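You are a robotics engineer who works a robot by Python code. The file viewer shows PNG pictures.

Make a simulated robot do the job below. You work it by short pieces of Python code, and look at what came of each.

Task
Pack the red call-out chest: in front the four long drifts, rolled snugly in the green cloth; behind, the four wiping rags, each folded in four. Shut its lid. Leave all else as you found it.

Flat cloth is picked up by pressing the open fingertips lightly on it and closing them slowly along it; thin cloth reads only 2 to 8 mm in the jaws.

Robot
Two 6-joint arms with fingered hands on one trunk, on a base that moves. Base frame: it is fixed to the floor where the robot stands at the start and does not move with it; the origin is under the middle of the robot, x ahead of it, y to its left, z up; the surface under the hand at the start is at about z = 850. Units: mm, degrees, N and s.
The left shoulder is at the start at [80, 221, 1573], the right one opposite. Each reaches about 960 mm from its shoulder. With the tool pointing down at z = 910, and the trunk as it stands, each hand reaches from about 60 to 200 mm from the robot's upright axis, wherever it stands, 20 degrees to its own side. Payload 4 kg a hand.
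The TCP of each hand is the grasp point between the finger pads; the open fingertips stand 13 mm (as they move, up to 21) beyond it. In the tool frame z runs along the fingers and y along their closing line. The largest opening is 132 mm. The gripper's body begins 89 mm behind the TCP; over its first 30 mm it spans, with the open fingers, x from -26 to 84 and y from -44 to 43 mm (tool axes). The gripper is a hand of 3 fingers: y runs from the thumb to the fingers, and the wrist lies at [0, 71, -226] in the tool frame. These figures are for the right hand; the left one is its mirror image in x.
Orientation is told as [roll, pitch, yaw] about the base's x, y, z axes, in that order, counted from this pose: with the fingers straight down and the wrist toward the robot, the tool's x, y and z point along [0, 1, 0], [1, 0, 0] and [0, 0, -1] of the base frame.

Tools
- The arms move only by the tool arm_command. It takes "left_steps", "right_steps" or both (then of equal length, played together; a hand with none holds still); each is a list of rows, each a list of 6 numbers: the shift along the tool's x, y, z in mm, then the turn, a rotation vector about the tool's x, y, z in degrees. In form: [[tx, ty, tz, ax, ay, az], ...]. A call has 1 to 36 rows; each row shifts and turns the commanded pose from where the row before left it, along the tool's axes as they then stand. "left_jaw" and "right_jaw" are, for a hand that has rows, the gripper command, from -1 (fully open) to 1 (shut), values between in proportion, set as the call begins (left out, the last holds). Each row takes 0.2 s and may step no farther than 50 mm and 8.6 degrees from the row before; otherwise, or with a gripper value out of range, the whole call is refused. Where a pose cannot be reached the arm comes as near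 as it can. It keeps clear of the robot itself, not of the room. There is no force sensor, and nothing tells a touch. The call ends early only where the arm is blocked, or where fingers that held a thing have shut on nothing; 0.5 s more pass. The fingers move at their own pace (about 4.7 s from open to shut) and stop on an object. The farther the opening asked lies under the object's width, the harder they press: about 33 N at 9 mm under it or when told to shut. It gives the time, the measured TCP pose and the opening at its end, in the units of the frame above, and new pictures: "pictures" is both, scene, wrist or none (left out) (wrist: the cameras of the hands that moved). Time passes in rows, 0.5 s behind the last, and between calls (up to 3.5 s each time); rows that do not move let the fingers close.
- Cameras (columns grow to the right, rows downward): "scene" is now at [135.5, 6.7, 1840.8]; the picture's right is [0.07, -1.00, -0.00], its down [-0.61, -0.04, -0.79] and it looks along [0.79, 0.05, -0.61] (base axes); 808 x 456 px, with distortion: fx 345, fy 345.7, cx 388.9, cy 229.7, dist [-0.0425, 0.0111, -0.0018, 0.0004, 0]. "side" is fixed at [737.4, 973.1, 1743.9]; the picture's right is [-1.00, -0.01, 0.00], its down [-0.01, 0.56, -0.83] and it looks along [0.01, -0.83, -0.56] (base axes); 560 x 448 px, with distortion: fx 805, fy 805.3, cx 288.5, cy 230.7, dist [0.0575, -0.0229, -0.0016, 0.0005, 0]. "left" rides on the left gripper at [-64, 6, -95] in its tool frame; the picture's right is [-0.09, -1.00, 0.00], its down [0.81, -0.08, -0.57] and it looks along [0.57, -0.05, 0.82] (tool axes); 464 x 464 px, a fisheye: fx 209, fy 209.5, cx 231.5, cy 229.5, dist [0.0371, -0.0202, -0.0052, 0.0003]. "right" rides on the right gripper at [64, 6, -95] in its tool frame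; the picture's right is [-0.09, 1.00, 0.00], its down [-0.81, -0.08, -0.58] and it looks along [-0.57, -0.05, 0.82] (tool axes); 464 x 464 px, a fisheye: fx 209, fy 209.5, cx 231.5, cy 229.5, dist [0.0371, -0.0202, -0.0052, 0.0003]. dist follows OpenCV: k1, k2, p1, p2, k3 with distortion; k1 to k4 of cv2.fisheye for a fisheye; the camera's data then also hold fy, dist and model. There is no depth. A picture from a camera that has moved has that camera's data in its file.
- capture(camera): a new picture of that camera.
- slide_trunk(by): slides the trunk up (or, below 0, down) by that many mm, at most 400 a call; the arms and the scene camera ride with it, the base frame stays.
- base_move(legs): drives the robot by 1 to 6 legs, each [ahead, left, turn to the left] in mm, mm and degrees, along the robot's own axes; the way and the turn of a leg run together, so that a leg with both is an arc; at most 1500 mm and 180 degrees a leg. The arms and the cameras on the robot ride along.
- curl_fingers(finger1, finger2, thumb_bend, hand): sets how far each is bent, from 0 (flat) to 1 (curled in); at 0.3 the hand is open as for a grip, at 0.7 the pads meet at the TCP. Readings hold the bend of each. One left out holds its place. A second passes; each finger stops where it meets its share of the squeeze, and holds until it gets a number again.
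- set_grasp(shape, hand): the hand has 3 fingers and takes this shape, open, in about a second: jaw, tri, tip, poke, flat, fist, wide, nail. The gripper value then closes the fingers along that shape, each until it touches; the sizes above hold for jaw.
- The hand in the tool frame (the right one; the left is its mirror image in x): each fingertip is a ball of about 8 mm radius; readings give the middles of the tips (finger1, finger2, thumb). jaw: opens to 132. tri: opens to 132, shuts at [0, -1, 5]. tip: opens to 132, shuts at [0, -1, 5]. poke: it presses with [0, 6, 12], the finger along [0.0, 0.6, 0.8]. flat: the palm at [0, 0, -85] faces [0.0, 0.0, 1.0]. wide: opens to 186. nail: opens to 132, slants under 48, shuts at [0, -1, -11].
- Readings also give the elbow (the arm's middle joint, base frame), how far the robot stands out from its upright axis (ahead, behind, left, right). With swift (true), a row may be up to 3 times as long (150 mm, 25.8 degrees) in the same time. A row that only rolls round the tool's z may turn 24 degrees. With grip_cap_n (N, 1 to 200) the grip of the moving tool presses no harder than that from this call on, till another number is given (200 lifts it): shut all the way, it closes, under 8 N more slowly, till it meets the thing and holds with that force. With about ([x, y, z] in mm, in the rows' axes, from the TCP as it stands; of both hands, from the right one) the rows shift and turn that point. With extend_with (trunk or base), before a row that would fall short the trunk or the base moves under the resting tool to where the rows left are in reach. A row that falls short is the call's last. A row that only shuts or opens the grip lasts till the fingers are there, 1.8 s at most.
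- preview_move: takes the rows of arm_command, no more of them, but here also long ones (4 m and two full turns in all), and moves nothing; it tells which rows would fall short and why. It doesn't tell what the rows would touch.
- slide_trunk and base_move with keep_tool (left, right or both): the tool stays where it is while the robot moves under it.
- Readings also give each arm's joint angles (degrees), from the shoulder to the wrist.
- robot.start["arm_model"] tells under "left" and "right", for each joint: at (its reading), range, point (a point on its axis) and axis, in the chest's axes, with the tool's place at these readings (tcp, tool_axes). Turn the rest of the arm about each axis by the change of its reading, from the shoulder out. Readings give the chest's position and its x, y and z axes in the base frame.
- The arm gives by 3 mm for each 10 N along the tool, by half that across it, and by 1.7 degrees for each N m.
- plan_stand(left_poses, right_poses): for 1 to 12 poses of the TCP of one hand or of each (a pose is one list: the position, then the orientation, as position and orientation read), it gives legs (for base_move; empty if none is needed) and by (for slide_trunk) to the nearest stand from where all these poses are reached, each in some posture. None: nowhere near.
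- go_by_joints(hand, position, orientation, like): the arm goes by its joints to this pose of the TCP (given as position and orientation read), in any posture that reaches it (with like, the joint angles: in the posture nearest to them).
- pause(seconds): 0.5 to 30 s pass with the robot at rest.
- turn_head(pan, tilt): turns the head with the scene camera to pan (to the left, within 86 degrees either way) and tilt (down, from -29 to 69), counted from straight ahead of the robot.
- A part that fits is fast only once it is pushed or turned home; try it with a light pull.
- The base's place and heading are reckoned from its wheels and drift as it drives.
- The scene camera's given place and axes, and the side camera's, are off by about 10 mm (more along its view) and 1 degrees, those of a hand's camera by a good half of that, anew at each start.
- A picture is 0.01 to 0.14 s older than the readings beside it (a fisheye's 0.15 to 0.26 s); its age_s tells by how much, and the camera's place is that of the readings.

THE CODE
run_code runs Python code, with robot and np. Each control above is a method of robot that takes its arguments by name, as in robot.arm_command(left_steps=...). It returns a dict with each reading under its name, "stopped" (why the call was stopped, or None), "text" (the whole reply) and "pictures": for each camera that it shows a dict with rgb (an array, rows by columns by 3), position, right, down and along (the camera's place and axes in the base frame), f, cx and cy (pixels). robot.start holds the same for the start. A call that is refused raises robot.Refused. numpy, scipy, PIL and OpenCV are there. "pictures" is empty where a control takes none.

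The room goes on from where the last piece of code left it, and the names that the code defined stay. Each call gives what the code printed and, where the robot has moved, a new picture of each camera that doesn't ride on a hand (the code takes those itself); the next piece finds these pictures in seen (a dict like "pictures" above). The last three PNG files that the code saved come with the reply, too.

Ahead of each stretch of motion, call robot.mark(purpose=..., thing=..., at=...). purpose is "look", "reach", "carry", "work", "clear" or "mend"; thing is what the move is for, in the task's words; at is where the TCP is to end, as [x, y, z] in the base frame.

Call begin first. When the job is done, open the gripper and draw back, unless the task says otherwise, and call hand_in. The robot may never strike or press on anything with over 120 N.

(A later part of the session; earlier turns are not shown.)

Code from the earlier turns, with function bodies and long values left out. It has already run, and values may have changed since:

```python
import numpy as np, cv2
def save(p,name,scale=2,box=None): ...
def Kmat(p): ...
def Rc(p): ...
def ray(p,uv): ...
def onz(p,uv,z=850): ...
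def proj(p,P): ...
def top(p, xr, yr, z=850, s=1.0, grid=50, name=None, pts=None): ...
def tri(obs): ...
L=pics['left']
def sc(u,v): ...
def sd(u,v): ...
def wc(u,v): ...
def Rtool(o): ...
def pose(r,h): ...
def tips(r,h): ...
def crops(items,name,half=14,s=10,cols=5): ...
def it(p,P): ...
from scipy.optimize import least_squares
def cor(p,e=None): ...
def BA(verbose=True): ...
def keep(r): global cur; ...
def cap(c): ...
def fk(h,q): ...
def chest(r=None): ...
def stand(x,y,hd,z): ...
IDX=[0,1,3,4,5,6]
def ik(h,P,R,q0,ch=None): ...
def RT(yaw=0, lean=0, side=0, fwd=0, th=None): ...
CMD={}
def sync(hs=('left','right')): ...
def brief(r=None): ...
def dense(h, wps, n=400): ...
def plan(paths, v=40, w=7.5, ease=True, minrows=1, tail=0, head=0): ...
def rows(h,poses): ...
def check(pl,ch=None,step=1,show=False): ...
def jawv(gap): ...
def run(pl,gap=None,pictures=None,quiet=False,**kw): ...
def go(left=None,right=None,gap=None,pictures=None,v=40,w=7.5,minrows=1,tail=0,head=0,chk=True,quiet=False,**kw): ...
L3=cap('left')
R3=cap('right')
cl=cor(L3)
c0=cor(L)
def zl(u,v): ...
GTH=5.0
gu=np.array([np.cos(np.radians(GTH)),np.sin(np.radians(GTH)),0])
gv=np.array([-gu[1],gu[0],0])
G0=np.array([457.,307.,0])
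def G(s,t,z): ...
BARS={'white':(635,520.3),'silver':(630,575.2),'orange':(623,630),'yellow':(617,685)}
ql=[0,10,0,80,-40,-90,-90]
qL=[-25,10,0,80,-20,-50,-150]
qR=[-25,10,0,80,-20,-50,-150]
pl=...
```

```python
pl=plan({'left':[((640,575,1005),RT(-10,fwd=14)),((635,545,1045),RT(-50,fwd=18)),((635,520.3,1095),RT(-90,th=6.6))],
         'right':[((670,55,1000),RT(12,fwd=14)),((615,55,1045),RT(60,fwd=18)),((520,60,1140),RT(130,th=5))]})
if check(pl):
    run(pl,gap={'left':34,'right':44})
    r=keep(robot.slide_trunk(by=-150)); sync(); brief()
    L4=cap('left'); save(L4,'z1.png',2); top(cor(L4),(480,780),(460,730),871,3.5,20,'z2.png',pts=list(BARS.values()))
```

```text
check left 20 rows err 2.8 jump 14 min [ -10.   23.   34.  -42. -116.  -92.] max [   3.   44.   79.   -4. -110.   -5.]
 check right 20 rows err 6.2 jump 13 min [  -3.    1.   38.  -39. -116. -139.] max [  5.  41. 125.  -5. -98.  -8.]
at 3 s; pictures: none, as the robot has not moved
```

```python
def jpath(h,P,R,q0=None,n=4,start=None,bump=None):
    C,A=chest(); s=CMD[h] if start is None else start
    qa,e0,_,_=ik(h,*s,cur[h+'_joint angles']); qb,e1,_,_=ik(h,P,R,qa if q0 is None else q0)
    assert e1<2,(e1,qb)
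    o=[]
    for k in range(1,n):
        q=qa+(qb-qa)*k/n
        if bump is not None: q=q+np.array(bump)*np.sin(np.pi*k/n)
        p,r,_=fk(h,q); U,_,Vt=np.linalg.svd(A@r); o.append((C+A@p,U@Vt))
    return o+[(np.array(P,float),R)]
pa={'left':jpath('left',(635,520.3,1095),RT(-90,th=6.6),bump=[0,0,0,0,0,4,0]),'right':jpath('right',(520,60,1140),RT(130,th=5),[-3,1,0,125,-30,-98,-139],bump=[0,0,0,0,0,4,0])}
print({h:[w[0].round() for w in pa[h]] for h in pa})
pl=plan(pa)
if check(pl) and max(w[0][0] for w in pa['right'])<720:
    run(pl,gap={'left':34,'right':44})
    r=keep(robot.slide_trunk(by=-150)); sync(); brief()
    L4=cap('left'); save(L4,'z1.png',2); top(cor(L4),(480,780),(460,730),871,3.5,20,'z2.png',pts=list(BARS.values()))
```

```text
{'left': [array([678., 567., 999.]), array([ 691.,  543., 1024.]), array([ 675.,  527., 1056.]), array([ 635.,  520., 1095.])], 'right': [array([710.,  97., 993.]), array([ 682.,  119., 1028.]), array([ 612.,  106., 1075.]), array([ 520.,   60., 1140.])]}
 check left 20 rows err 0.0 jump 10 min [ -10.   29.   17.  -42. -110.  -92.] max [   3.   52.   77.   -4. -106.   -6.]
 check right 20 rows err 0.0 jump 8 min [  -3.    1.   27.  -32. -112. -139.] max [  4.  47. 125.  -4. -98.  -8.]
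t 8.8 stopped: None base [34.8, 276.8, 5.2] chest z 1573.1
  left [632.1, 523.0, 1095.8] [-0.1, -0.2, -83.2] gap 34.4 meas-cmd [-2.9  2.7  0.8] q [-10.0, 28.0, 79.0, -42.0, -111.0, -92.0] tips [[-11.9, 24.4, 5.3], [11.8, 25.1, 5.1], [0.4, -25.6, 3.9]]
  right [517.6, 62.9, 1142.0] [0.3, 0.3, 135.0] gap 44.0 meas-cmd [-2.4  2.9  2. ] q [-4.0, -0.0, 126.0, -32.0, -98.0, -139.0] tips [[11.2, 29.8, 5.3], [-11.6, 29.9, 5.4], [0.0, -30.2, 3.9]]
t 11.1 stopped: None base [34.8, 276.8, 5.2] chest z 1422.7
  left [631.9, 522.4, 946.5] [-0.1, -0.2, -83.3] gap 34.4 meas-cmd [0. 0. 0.] q [-10.0, 28.0, 79.0, -42.0, -111.0, -92.0] tips [[-11.9, 24.4, 5.3], [11.8, 25.1, 5.1], [0.4, -25.6, 3.9]]
  right [517.6, 62.3, 993.0] [0.3, 0.3, 135.0] gap 44.0 meas-cmd [0. 0. 0.] q [-3.0, -0.0, 126.0, -32.0, -98.0, -139.0] tips [[11.2, 29.8, 5.3], [-11.6, 29.9, 5.4], [0.0, -30.2, 3.9]]
at 11 s; pictures: scene, side, z1.png, z2.png
```

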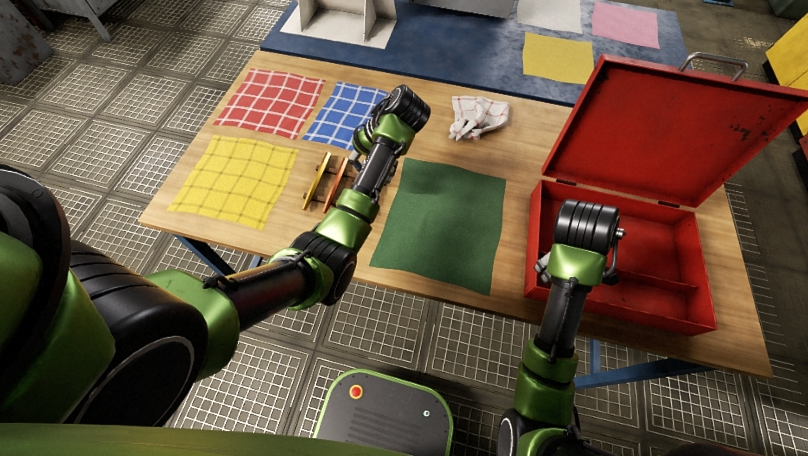

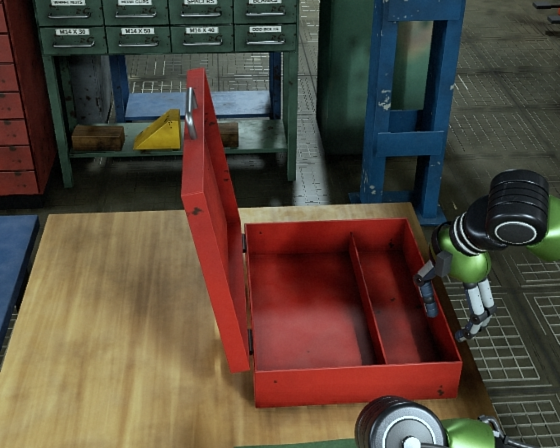

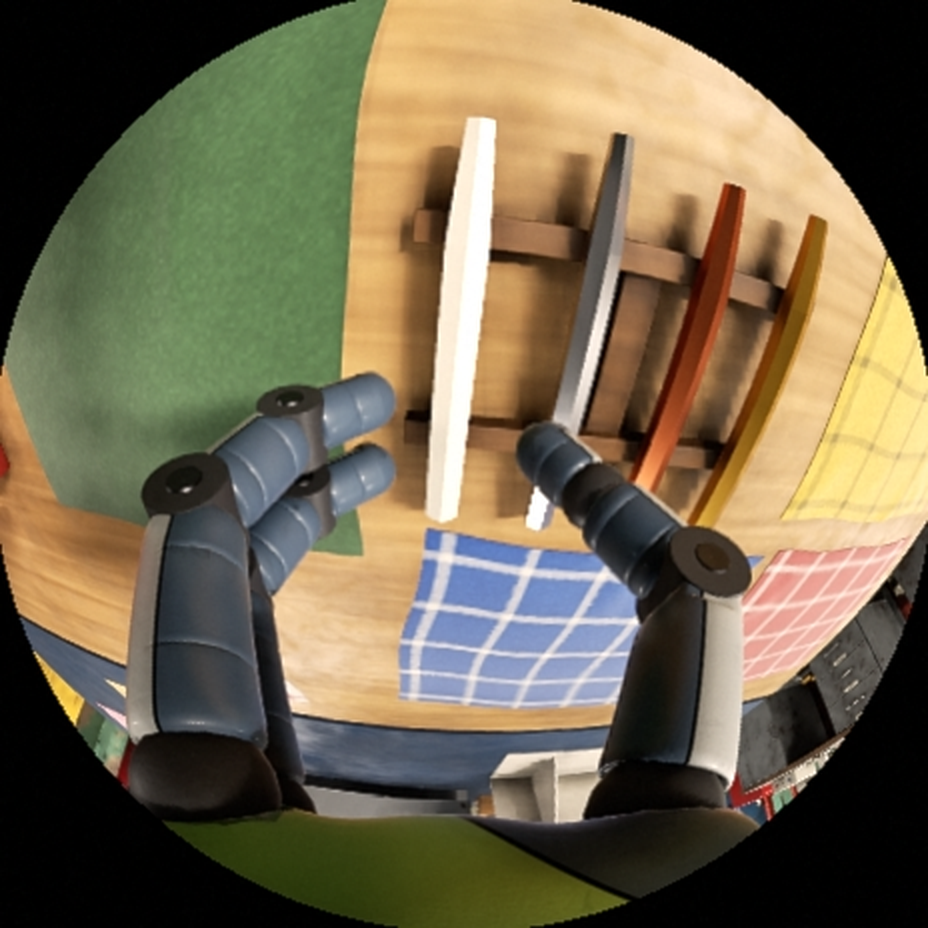

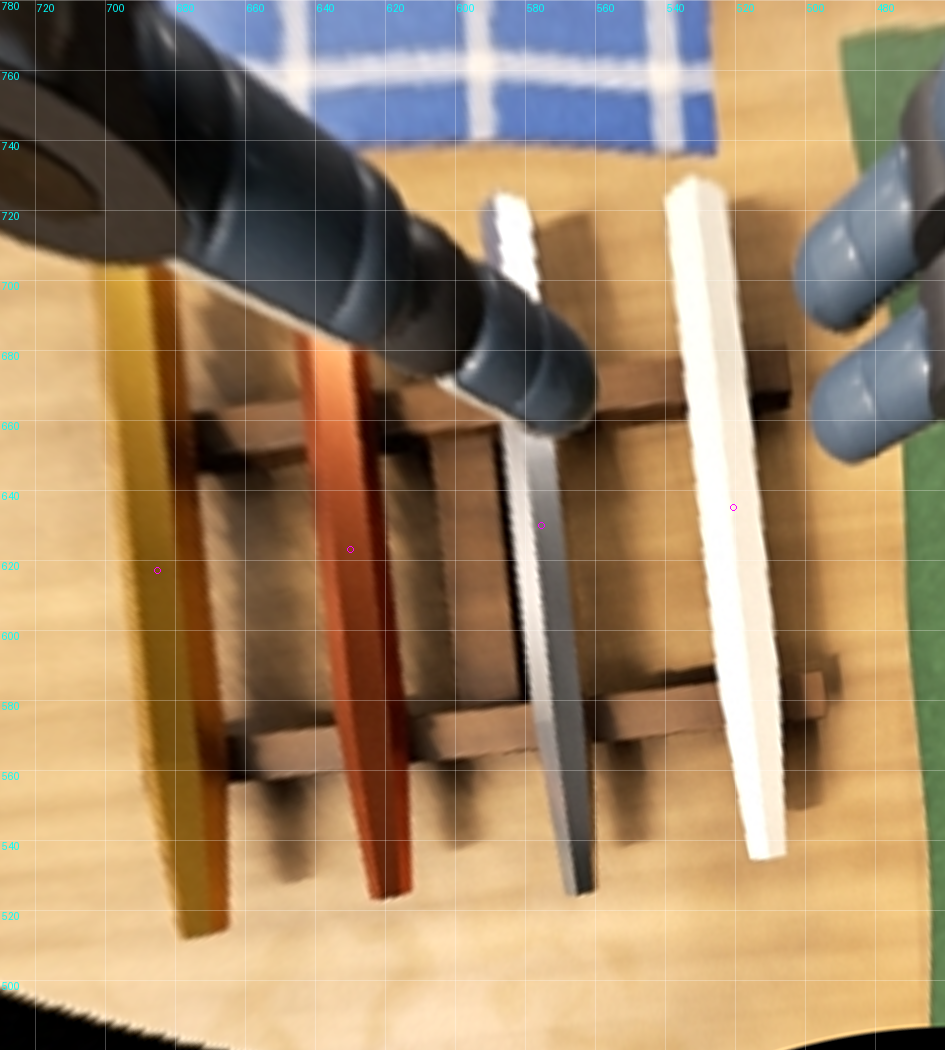

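```python
robot.mark(purpose='reach',thing='white drift',at=[635,520.5,875])
go(left=[((635,520.5,900),RT(-90,th=6.6)),((635,520.5,875),None)],v=25)
def grip(gap,hs=('left',),n=1,**kw):
    return run({h:[CMD[h]]*n for h in hs},gap=gap,**kw)
grip(0,grip_cap_n=25)
L5=cap('left'); save(L5,'z1.png',2)
```

```text
check left 4 rows err 0.0 jump 4 min [ -11.   28.   66.  -41. -109.  -90.] max [ -10.   29.   76.  -40. -101.  -84.]
t 12.4 stopped: None base [34.8, 276.8, 5.2] chest z 1422.9
  left [635.2, 521.2, 874.4] [0.2, 0.0, -83.7] gap 34.4 meas-cmd [ 0.2  0.7 -0.6] q [-11.0, 27.0, 68.0, -40.0, -102.0, -84.0] tips [[-11.9, 24.4, 5.3], [11.8, 25.1, 5.1], [0.4, -25.6, 3.9]]
  right [517.1, 62.3, 992.3] [0.3, 0.3, 135.0] gap 44.0 meas-cmd [-0.5  0.  -0.7] q [-3.0, -0.0, 126.0, -32.0, -98.0, -139.0] tips [[11.2, 29.8, 5.3], [-11.6, 29.9, 5.4], [0.0, -30.2, 3.9]]
t 14.0 stopped: None base [34.8, 276.8, 5.2] chest z 1422.9
  left [635.1, 520.9, 874.5] [0.2, 0.0, -83.7] gap 17.5 meas-cmd [ 0.1  0.4 -0.5] q [-11.0, 27.0, 68.0, -40.0, -102.0, -84.0] tips [[-12.0, 14.5, 5.1], [12.1, 14.5, 5.1], [0.3, -14.9, 2.2]]
  right [517.1, 62.3, 992.3] [0.2, 0.3, 135.0] gap 44.0 meas-cmd [-0.5  0.  -0.7] q [-3.0, -0.0, 126.0, -32.0, -98.0, -139.0] tips [[11.2, 29.8, 5.3], [-11.6, 29.9, 5.4], [0.0, -30.2, 3.9]]
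at 14 s; pictures: scene, side, z1.png
```

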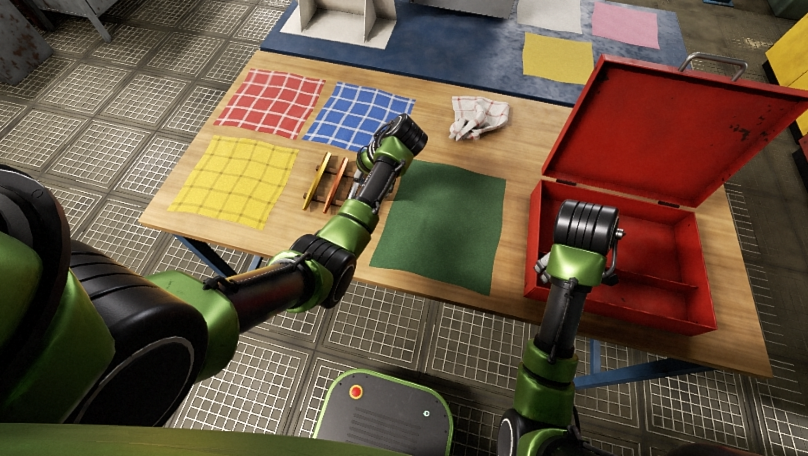

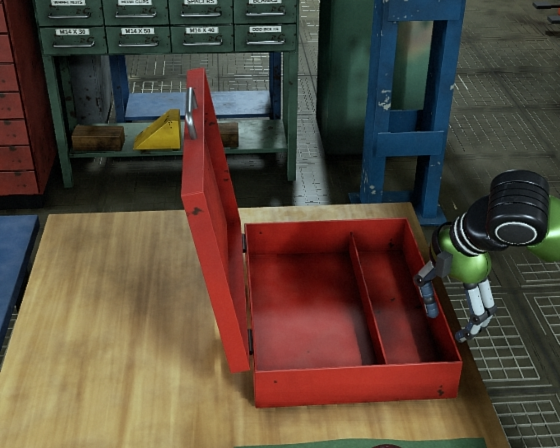

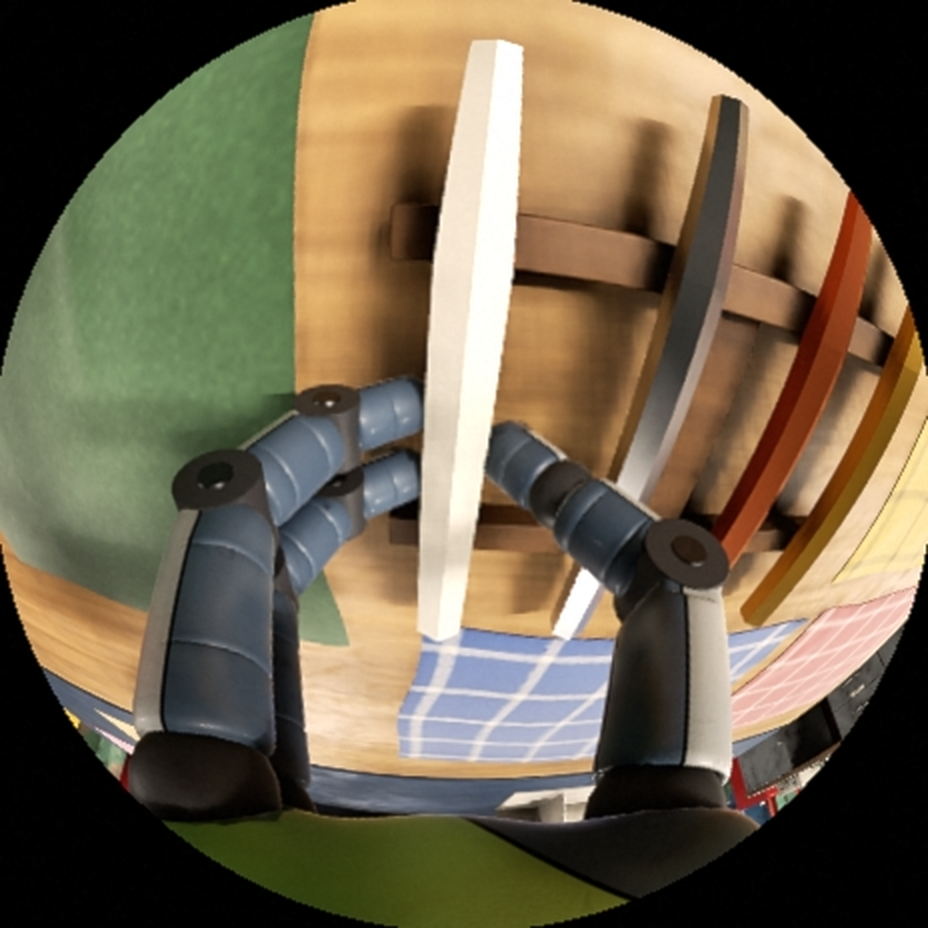

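```python
def barfit(p,r,uvA,uvB,length):
    # bar along the tool's x at unknown depth: ends seen at uvA, uvB
    P,R=pose(r,'left'); c=cor(p); o=R.T@(c['position']-P); d=ray(c,[uvA,uvB])@R
    f=lambda z:[o+d[i]*(z-o[2])/d[i,2] for i in(0,1)]
    z=least_squares(lambda z:np.linalg.norm(f(z[0])[0]-f(z[0])[1])-length,[0.]).x[0]
    return np.round(f(z),1)
print(barfit(L5,cur,wc(497,45),wc(439,634),192))
robot.mark(purpose='carry',thing='white drift',at=G(119,0,875).tolist())
go(left=[((635,520.5,905),None),((620,470,935),RT(-115,th=5)),(G(119,30,930),RT(-170,th=5)),(G(119,0,890),RT(-180,th=5))],v=40)
L6=cap('left'); save(L6,'z1.png',2)
```

```text
[[-100.6    0.5   -0.4]
 [  91.4   -0.3   -0.4]]
 check left 14 rows err 0.0 jump 6 min [ -30.   12.   70.  -41. -104. -149.] max [-11.  28.  99. -20. -70. -86.]
t 17.4 stopped: None base [34.8, 276.8, 5.2] chest z 1422.9
  left [574.8, 317.6, 888.9] [-0.3, 0.1, -175.0] gap 17.6 meas-cmd [-0.7  0.2 -1.1] q [-30.0, 12.0, 94.0, -20.0, -70.0, -149.0] tips [[-11.6, 13.3, 4.7], [12.2, 13.8, 3.9], [-0.5, -16.5, 3.3]]
  right [517.1, 62.2, 992.3] [0.2, 0.3, 135.0] gap 44.0 meas-cmd [-0.5 -0.1 -0.7] q [-3.0, -0.0, 126.0, -32.0, -98.0, -139.0] tips [[11.2, 29.8, 5.3], [-11.6, 29.9, 5.4], [0.0, -30.2, 3.9]]
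at 17 s; pictures: scene, side, z1.png
```

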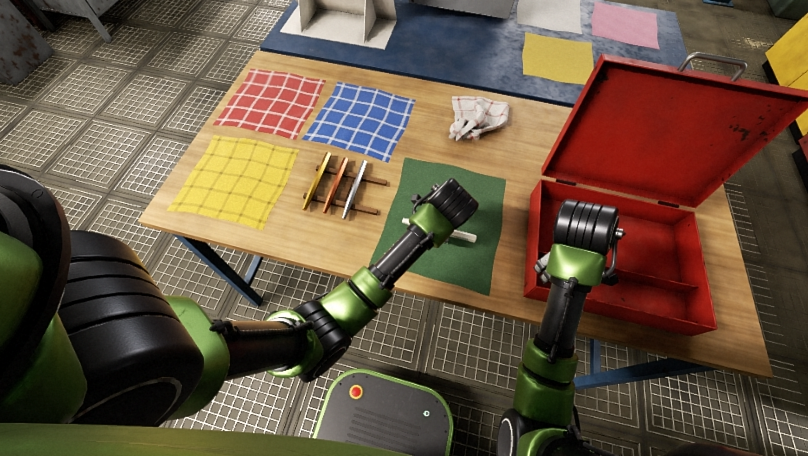

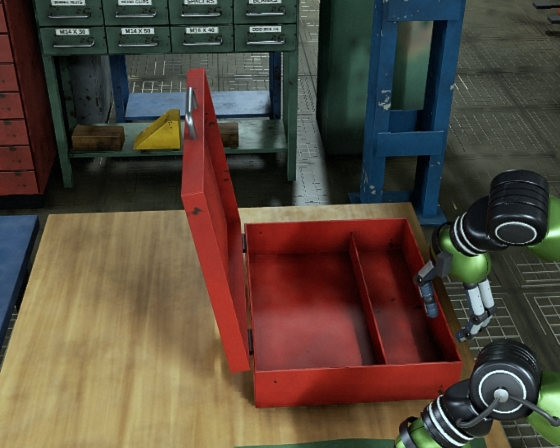

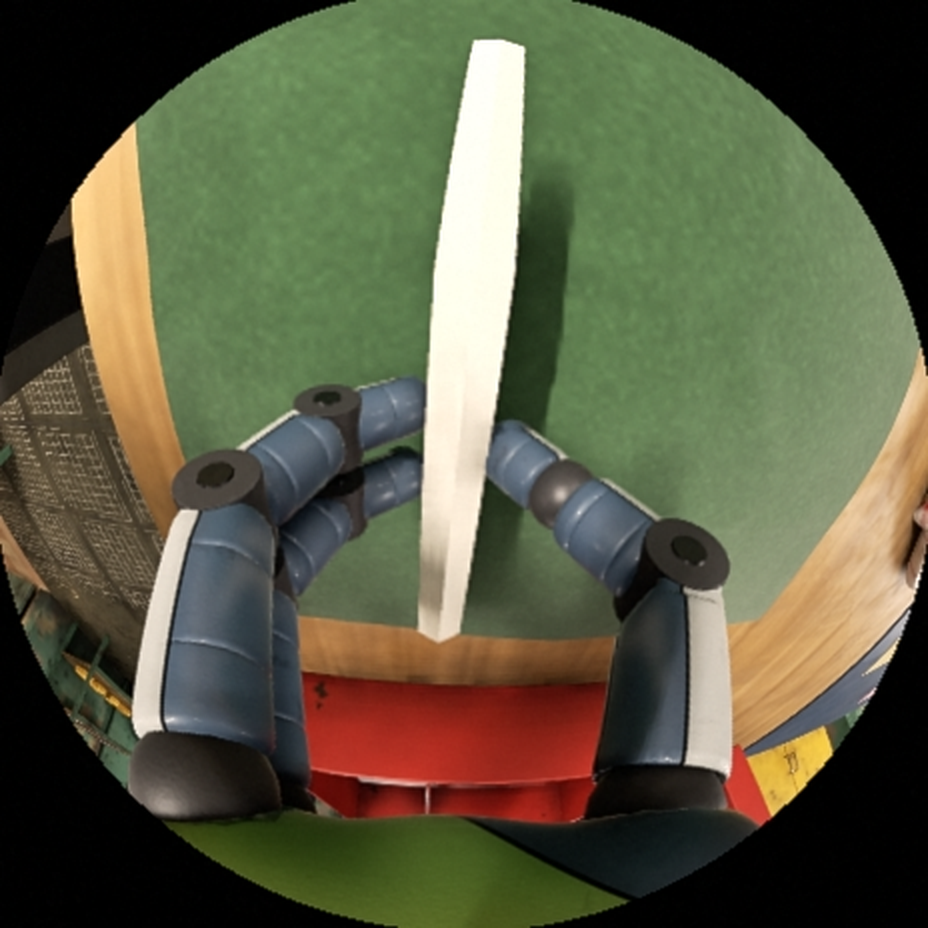

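```python
go(left=[(G(119,0,867.5),None)],v=12)
robot.mark(purpose='clear',thing='white drift',at=G(119,0,900).tolist())
grip(28)
L7=cap('left')
robot.mark(purpose='reach',thing='silver drift',at=[630,575.2,905])
go(left=[(G(119,0,900),None),(G(125,70,930),RT(-160,th=5)),((622,530,930),RT(-100,th=6.6)),((630,575.2,905),RT(-90,th=6.6))],gap=30)
L8=cap('left'); save(L7,'z1.png',1.6); save(L8,'z2.png',1.6)
S4=cap('scene'); top(cor(S4),(380,880),(100,750),859,2,50,'z3.png',pts=[G(119,0,0),G(119,96,0),G(119,-96,0)])
```

```text
check left 2 rows err 0.0 jump 3 min [ -30.   12.   89.  -20.  -68. -149.] max [ -30.   12.   91.  -20.  -66. -148.]
t 18.3 stopped: None base [34.8, 276.8, 5.2] chest z 1422.9
  left [575.2, 318.3, 866.7] [-0.3, 0.3, -175.0] gap 17.6 meas-cmd [-0.3  0.9 -0.8] q [-30.0, 11.0, 90.0, -21.0, -67.0, -148.0] tips [[-11.6, 13.3, 4.7], [12.2, 13.8, 3.9], [-0.5, -16.5, 3.3]]
  right [517.0, 62.2, 992.4] [0.2, 0.3, 135.0] gap 44.0 meas-cmd [-0.6 -0.1 -0.6] q [-3.0, -0.0, 126.0, -32.0, -98.0, -139.0] tips [[11.2, 29.8, 5.3], [-11.6, 29.9, 5.4], [0.0, -30.2, 3.9]]
t 19.9 stopped: None base [34.8, 276.8, 5.2] chest z 1422.9
  left [575.2, 318.2, 866.8] [-0.2, 0.3, -175.0] gap 28.6 meas-cmd [-0.3  0.8 -0.7] q [-30.0, 11.0, 90.0, -21.0, -67.0, -148.0] tips [[-11.6, 21.6, 4.8], [12.4, 21.6, 5.0], [0.5, -22.8, 3.9]]
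  right [517.0, 62.2, 992.3] [0.2, 0.3, 135.0] gap 44.0 meas-cmd [-0.6 -0.1 -0.7] q [-3.0, -0.0, 126.0, -32.0, -98.0, -139.0] tips [[11.2, 29.8, 5.3], [-11.6, 29.9, 5.4], [0.0, -30.2, 3.9]]
 check left 15 rows err 0.0 jump 5 min [ -30.   12.   73.  -41. -103. -149.] max [ -5.  27. 100. -20. -70. -92.]
t 23.6 stopped: None base [34.8, 276.8, 5.2] chest z 1422.9
  left [629.7, 576.1, 904.9] [0.2, 0.0, -83.7] gap 29.8 meas-cmd [-0.3  0.9 -0.1] q [-5.0, 26.0, 75.0, -41.0, -102.0, -92.0] tips [[-12.2, 22.5, 5.0], [12.0, 23.9, 4.5], [-0.4, -23.9, 4.0]]
  right [516.7, 62.5, 992.5] [0.2, 0.3, 135.0] gap 44.0 meas-cmd [-0.9  0.2 -0.5] q [-3.0, -0.0, 126.0, -32.0, -98.0, -139.0] tips [[11.2, 29.8, 5.3], [-11.6, 29.9, 5.4], [0.0, -30.2, 3.9]]
at 24 s; pictures: scene, side, z1.png, z2.png, z3.png
```

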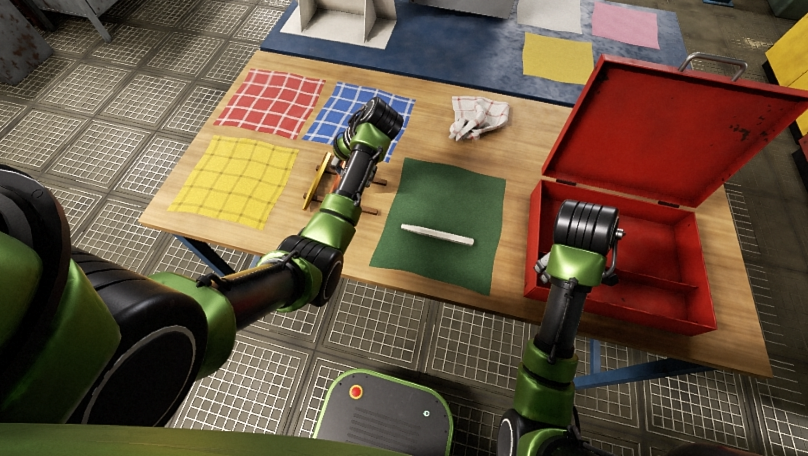

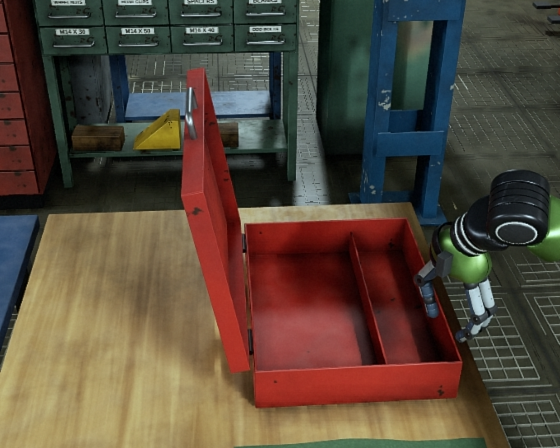

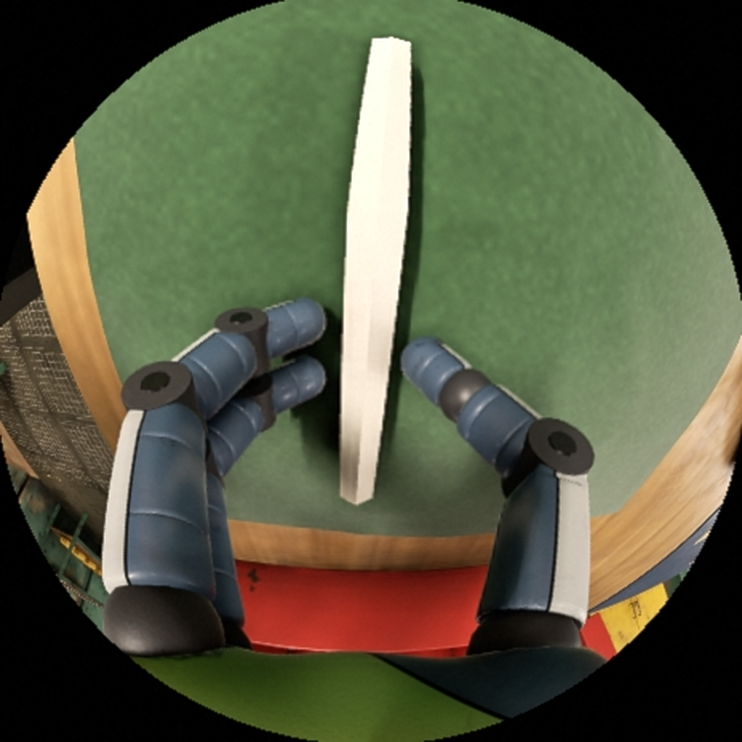

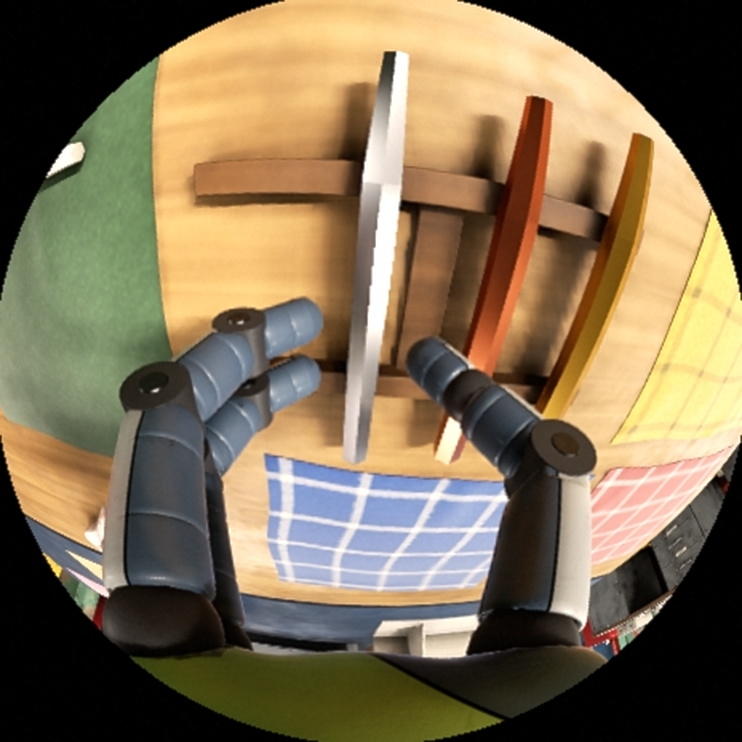

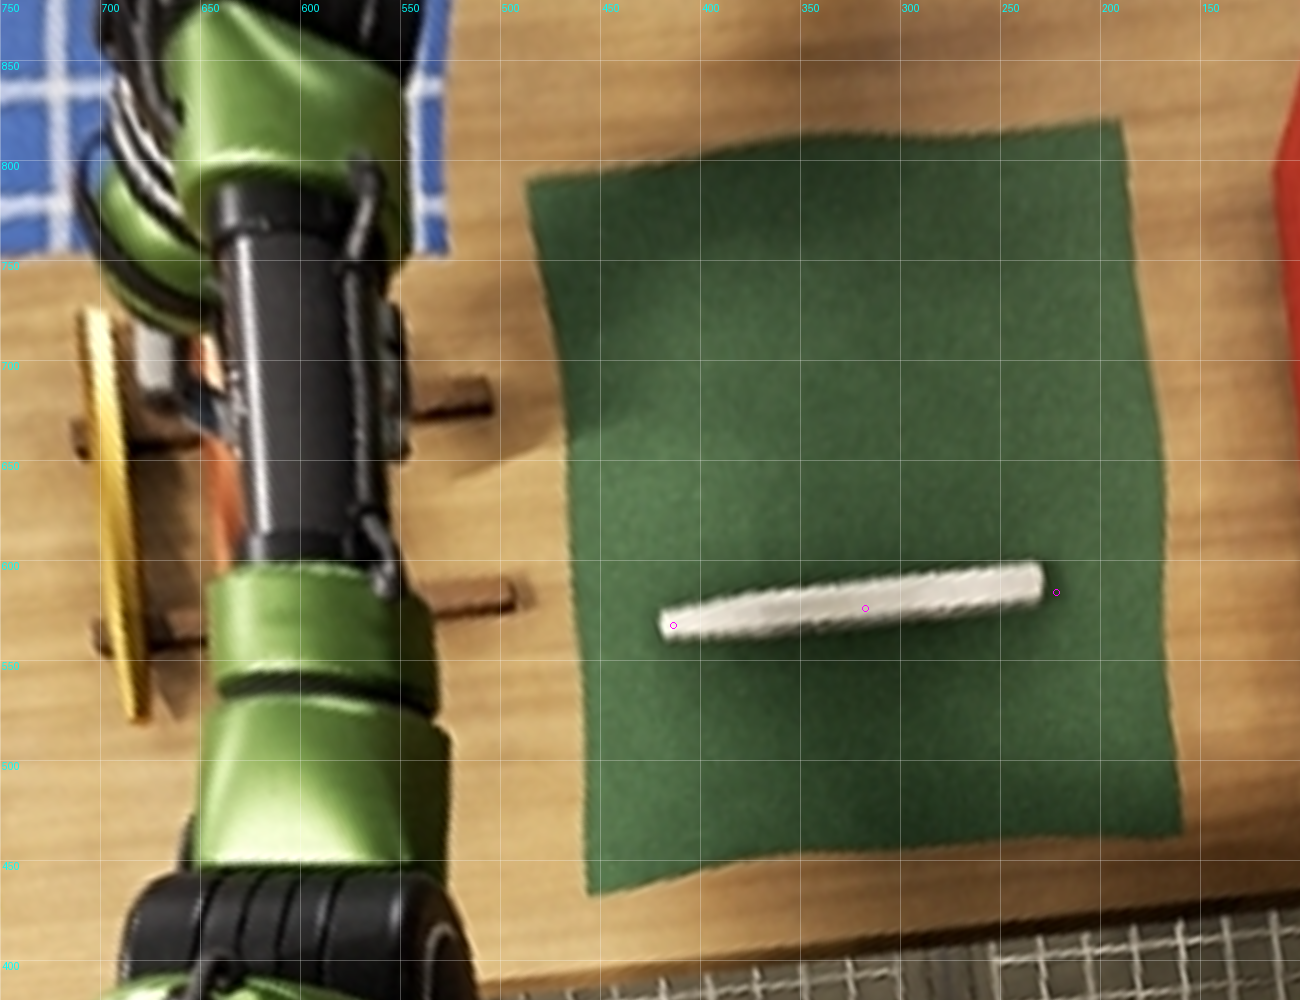

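```python
go(left=[((630,574.8,876),None)],v=18,quiet=True)
grip(0)
L9=cap('left')
robot.mark(purpose='carry',thing='silver drift',at=G(101,0,878).tolist())
go(left=[((630,574.8,905),None),((615,500,935),RT(-112,5,th=5)),(G(101,30,925),RT(-170,25,th=5)),(G(101,3,890),RT(-180,30,th=5))],v=40)
L10=cap('left'); save(L9,'z1.png',1.6); save(L10,'z2.png',2)
```

```text
check left 2 rows err 0.0 jump 4 min [  -5.   27.   68.  -40. -100.  -90.] max [ -5.  27.  71. -40. -98. -89.]
t 26.4 stopped: None base [34.8, 276.8, 5.2] chest z 1422.9
  left [630.2, 575.6, 877.1] [0.2, 0.0, -83.7] gap 10.6 meas-cmd [0.2 0.8 1.1] q [-5.0, 26.0, 71.0, -40.0, -99.0, -89.0] tips [[-11.9, 10.8, 4.8], [12.3, 11.1, 4.6], [-0.3, -14.4, 2.8]]
  right [516.8, 62.6, 992.5] [0.2, 0.3, 135.0] gap 44.0 meas-cmd [-0.8  0.3 -0.5] q [-3.0, -0.0, 126.0, -32.0, -98.0, -139.0] tips [[11.2, 29.8, 5.3], [-11.6, 29.9, 5.4], [0.0, -30.2, 3.9]]
 check left 15 rows err 0.0 jump 9 min [ -39.   -4.   72.  -54. -101. -126.] max [ -5.  27. 106. -41. -47. -91.]
STOPPED stopped in row 5 (left hand): the held thing left the tool; the commanded pose is now the measured one
t 27.9 stopped: stopped in row 5 (left hand): the held thing left the tool; the commanded pose is now the measured one base [34.8, 276.8, 5.2] chest z 1422.9
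  left [612.9, 495.5, 934.8] [0.4, 5.8, -108.9] gap 0.0 meas-cmd [0. 0. 0.] q [-16.0, 19.0, 89.0, -46.0, -97.0, -108.0] tips [[-11.8, 0.8, 3.4], [12.2, 0.6, 3.2], [-0.6, -1.3, 0.6]]
  right [516.9, 62.4, 992.4] [0.3, 0.3, 135.0] gap 44.0 meas-cmd [-0.7  0.1 -0.6] q [-3.0, -0.0, 126.0, -32.0, -98.0, -139.0] tips [[11.2, 29.8, 5.3], [-11.6, 29.9, 5.4], [0.0, -30.2, 3.9]]
at 28 s; pictures: scene, side, z1.png, z2.png
```

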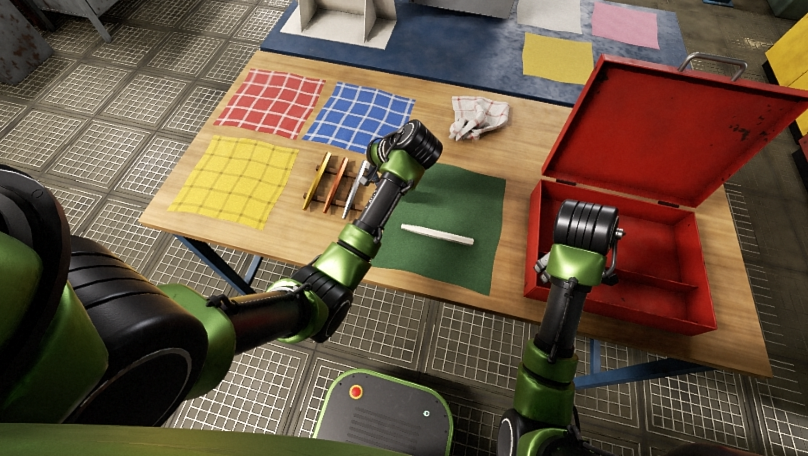

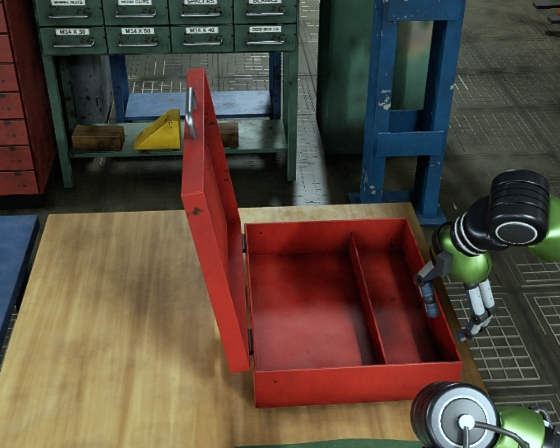

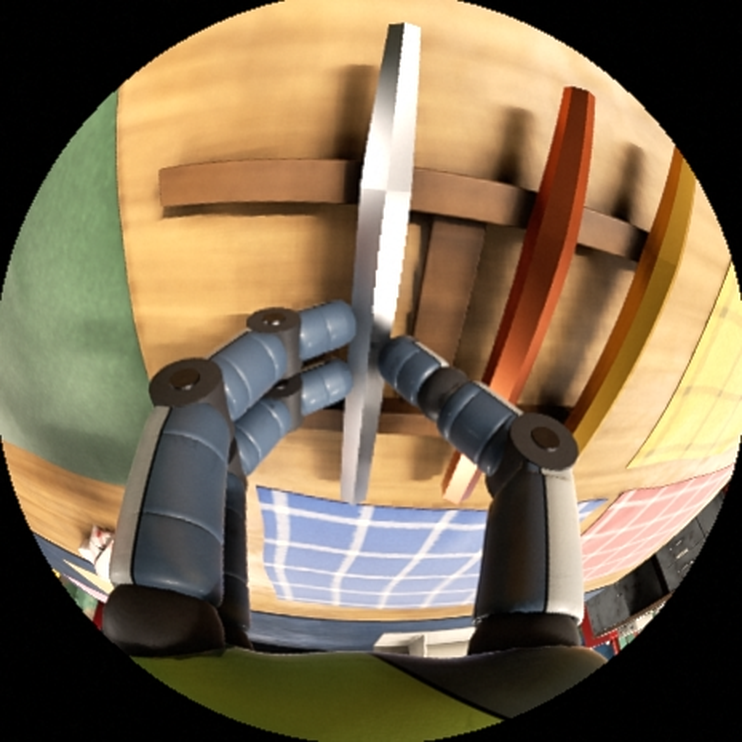

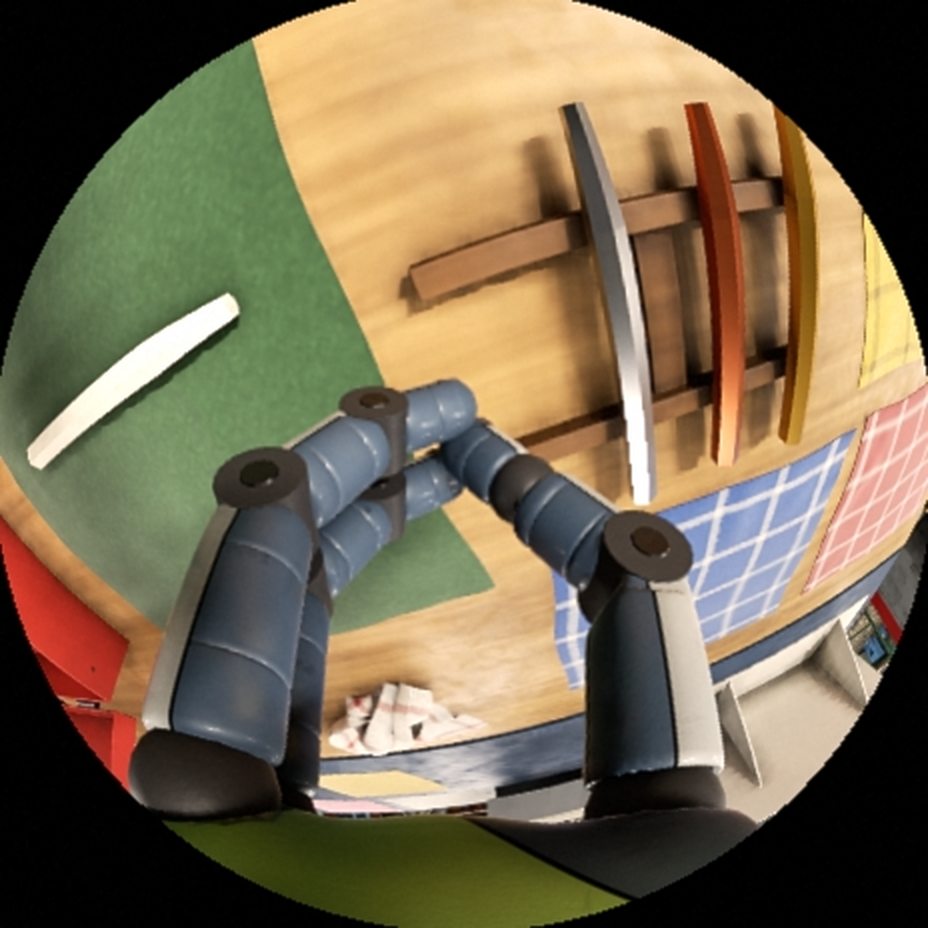

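```python
top(cor(L10),(480,780),(460,730),869,3.5,20,'z1.png',pts=list(BARS.values()))
robot.mark(purpose='mend',thing='silver drift',at=[630,574.8,872])
go(left=[((625,555,925),RT(-95,th=6.6)),((630,574.8,897),RT(-90,th=6.6)),((630,574.8,872),None)],gap=26,v=20,quiet=True)
brief()
grip(0)
L9=cap('left'); save(L9,'z2.png',1.6)
```

```text
check left 8 rows err 0.0 jump 4 min [ -15.   21.   68.  -45. -103. -107.] max [ -5.  27.  87. -40. -98. -88.]
t 31.0 stopped: None base [34.8, 276.8, 5.2] chest z 1422.9
  left [631.0, 575.8, 871.5] [-0.2, -0.2, -83.6] gap 25.5 meas-cmd [ 1.   1.  -0.5] q [-5.0, 26.0, 69.0, -40.0, -98.0, -89.0] tips [[-11.5, 22.1, 5.3], [12.0, 20.4, 5.9], [0.1, -21.5, 3.9]]
  right [517.0, 62.6, 992.5] [0.3, 0.3, 135.0] gap 44.0 meas-cmd [-0.6  0.3 -0.5] q [-3.0, -0.0, 126.0, -32.0, -98.0, -139.0] tips [[11.2, 29.8, 5.3], [-11.6, 29.9, 5.4], [0.0, -30.2, 3.9]]
t 32.6 stopped: None base [34.8, 276.8, 5.2] chest z 1422.9
  left [631.0, 575.8, 870.8] [-0.2, -0.1, -83.6] gap 6.4 meas-cmd [ 1.   1.  -1.2] q [-5.0, 26.0, 69.0, -40.0, -98.0, -89.0] tips [[-12.0, 3.1, 0.6], [12.4, 2.1, 2.5], [-0.1, -2.2, -2.7]]
  right [517.0, 62.6, 992.5] [0.3, 0.3, 135.0] gap 44.0 meas-cmd [-0.6  0.3 -0.5] q [-3.0, -0.0, 126.0, -32.0, -98.0, -139.0] tips [[11.2, 29.8, 5.3], [-11.6, 29.9, 5.4], [0.0, -30.2, 3.9]]
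at 33 s; pictures: scene, side, z1.png, z2.png
```

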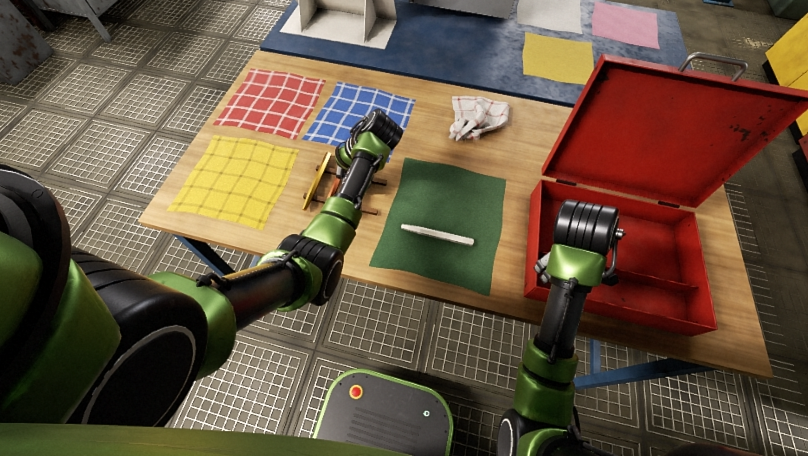

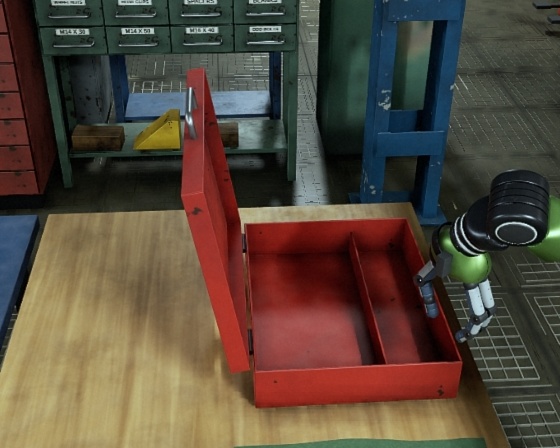

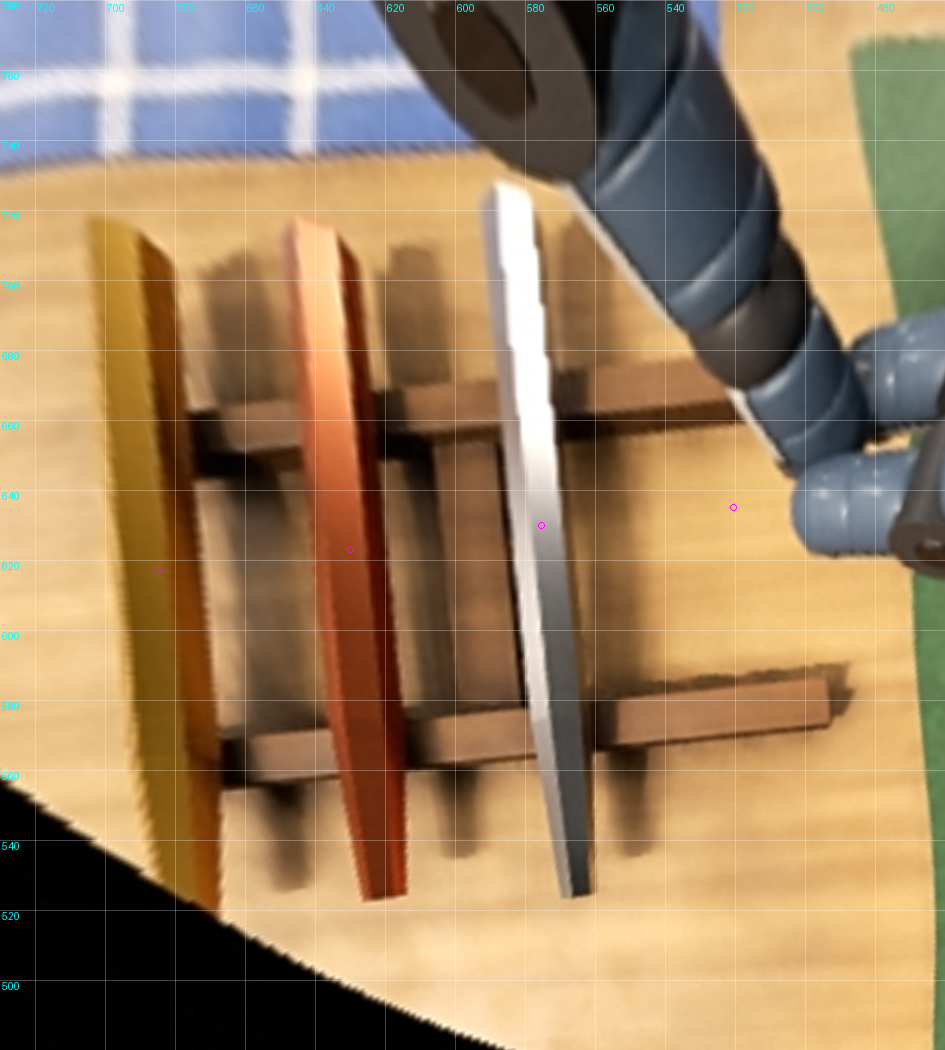

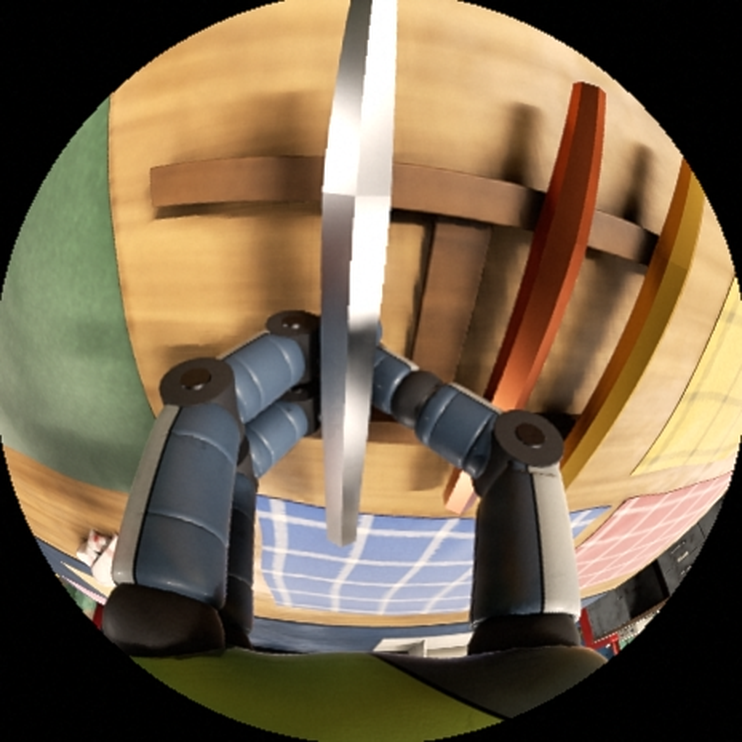

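```python
robot.mark(purpose='carry',thing='silver drift',at=G(102.5,0,885).tolist())
go(left=[((630,570,895),None),((612,490,915),RT(-112,th=5)),(G(104,30,910),RT(-171,th=5)),(G(102.5,0,886),RT(-180,th=5))],v=22,w=5)
L10=cap('left'); save(L10,'z1.png',2)
```

```text
check left 21 rows err 0.0 jump 4 min [ -31.    9.   70.  -41. -101. -148.] max [ -5.  27. 100. -21. -70. -89.]
t 37.4 stopped: None base [34.8, 276.8, 5.2] chest z 1422.9
  left [559.6, 316.6, 885.7] [0.2, -0.2, -175.0] gap 1.0 meas-cmd [ 0.5  0.7 -0.3] q [-31.0, 10.0, 96.0, -20.0, -71.0, -148.0] tips [[-11.4, 0.0, 3.0], [11.8, -0.6, 1.9], [-0.7, -2.9, -1.0]]
  right [517.1, 62.2, 992.3] [0.2, 0.3, 135.0] gap 44.0 meas-cmd [-0.5 -0.1 -0.7] q [-3.0, -0.0, 126.0, -32.0, -98.0, -139.0] tips [[11.2, 29.8, 5.3], [-11.6, 29.9, 5.4], [0.0, -30.2, 3.9]]
at 37 s; pictures: scene, side, z1.png
```

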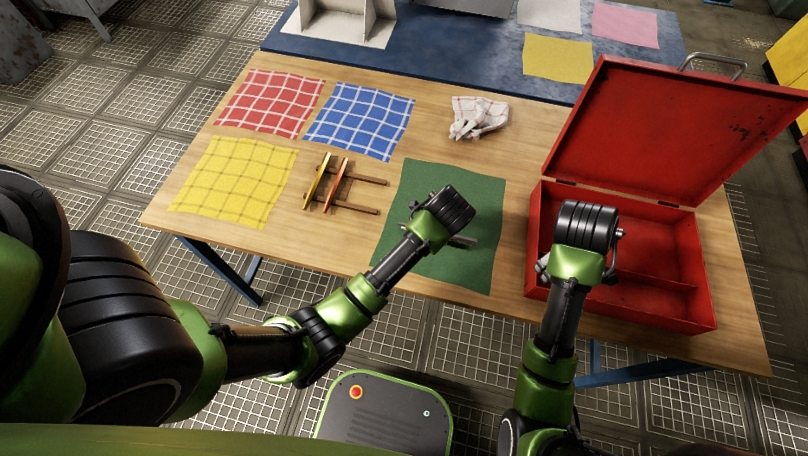

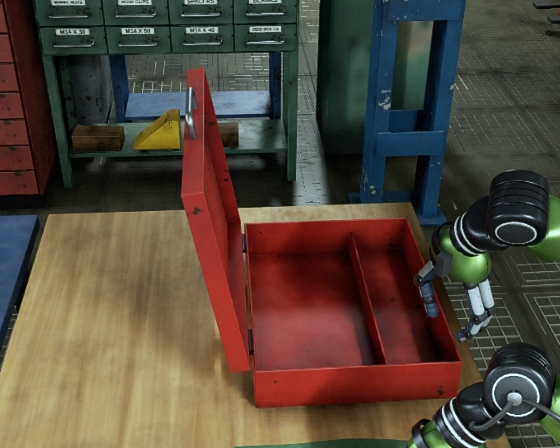

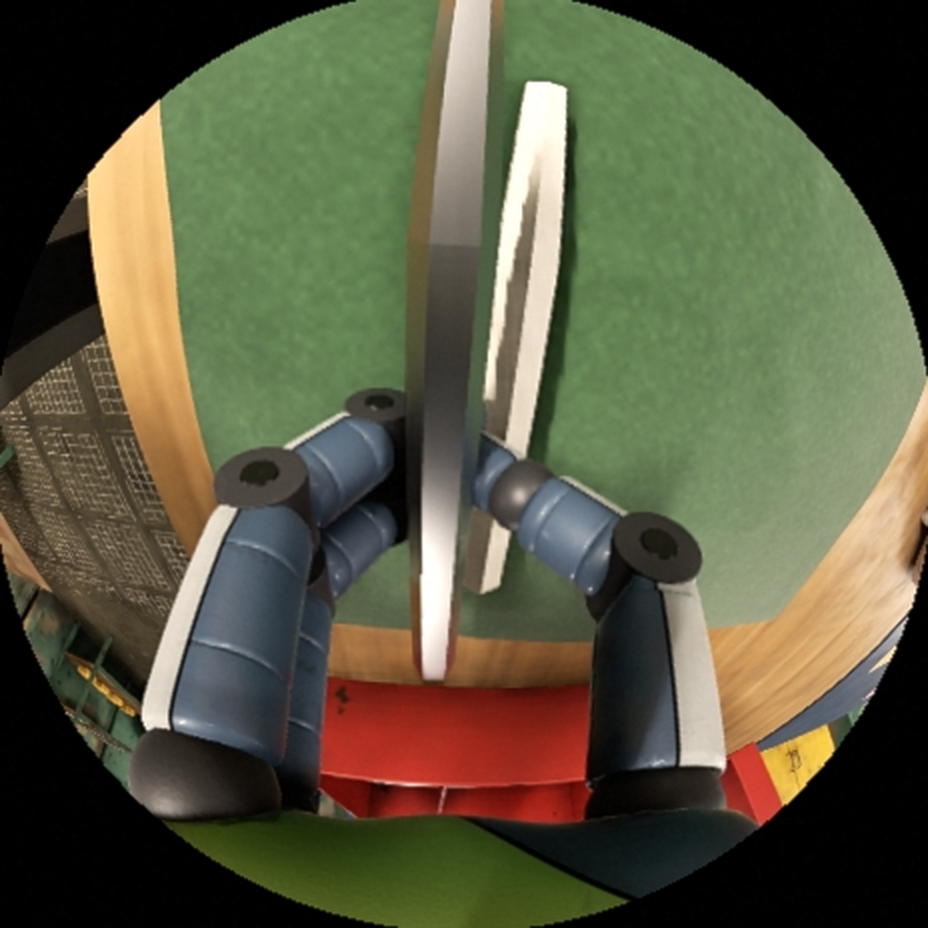

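```python
go(left=[(G(102,0,883),None)],gap=20,tail=3,quiet=True)
brief()
L11=cap('left'); save(L11,'z1.png',2)
```

```text
check left 4 rows err 0.0 jump 1 min [ -31.   10.   94.  -21.  -70. -148.] max [ -31.   10.   94.  -21.  -70. -148.]
t 38.6 stopped: None base [34.8, 276.8, 5.2] chest z 1422.9
  left [559.3, 316.9, 882.9] [0.3, -0.1, -175.0] gap 19.5 meas-cmd [ 0.7  1.  -0.1] q [-31.0, 9.0, 95.0, -20.0, -70.0, -148.0] tips [[-12.3, 19.8, 5.8], [11.6, 19.3, 4.1], [0.2, -18.5, 3.9]]
  right [517.0, 62.2, 992.2] [0.2, 0.3, 135.0] gap 44.0 meas-cmd [-0.6 -0.1 -0.8] q [-3.0, -0.0, 126.0, -32.0, -98.0, -139.0] tips [[11.2, 29.8, 5.3], [-11.6, 29.9, 5.4], [0.0, -30.2, 3.9]]
at 39 s; pictures: scene, side, z1.png
```

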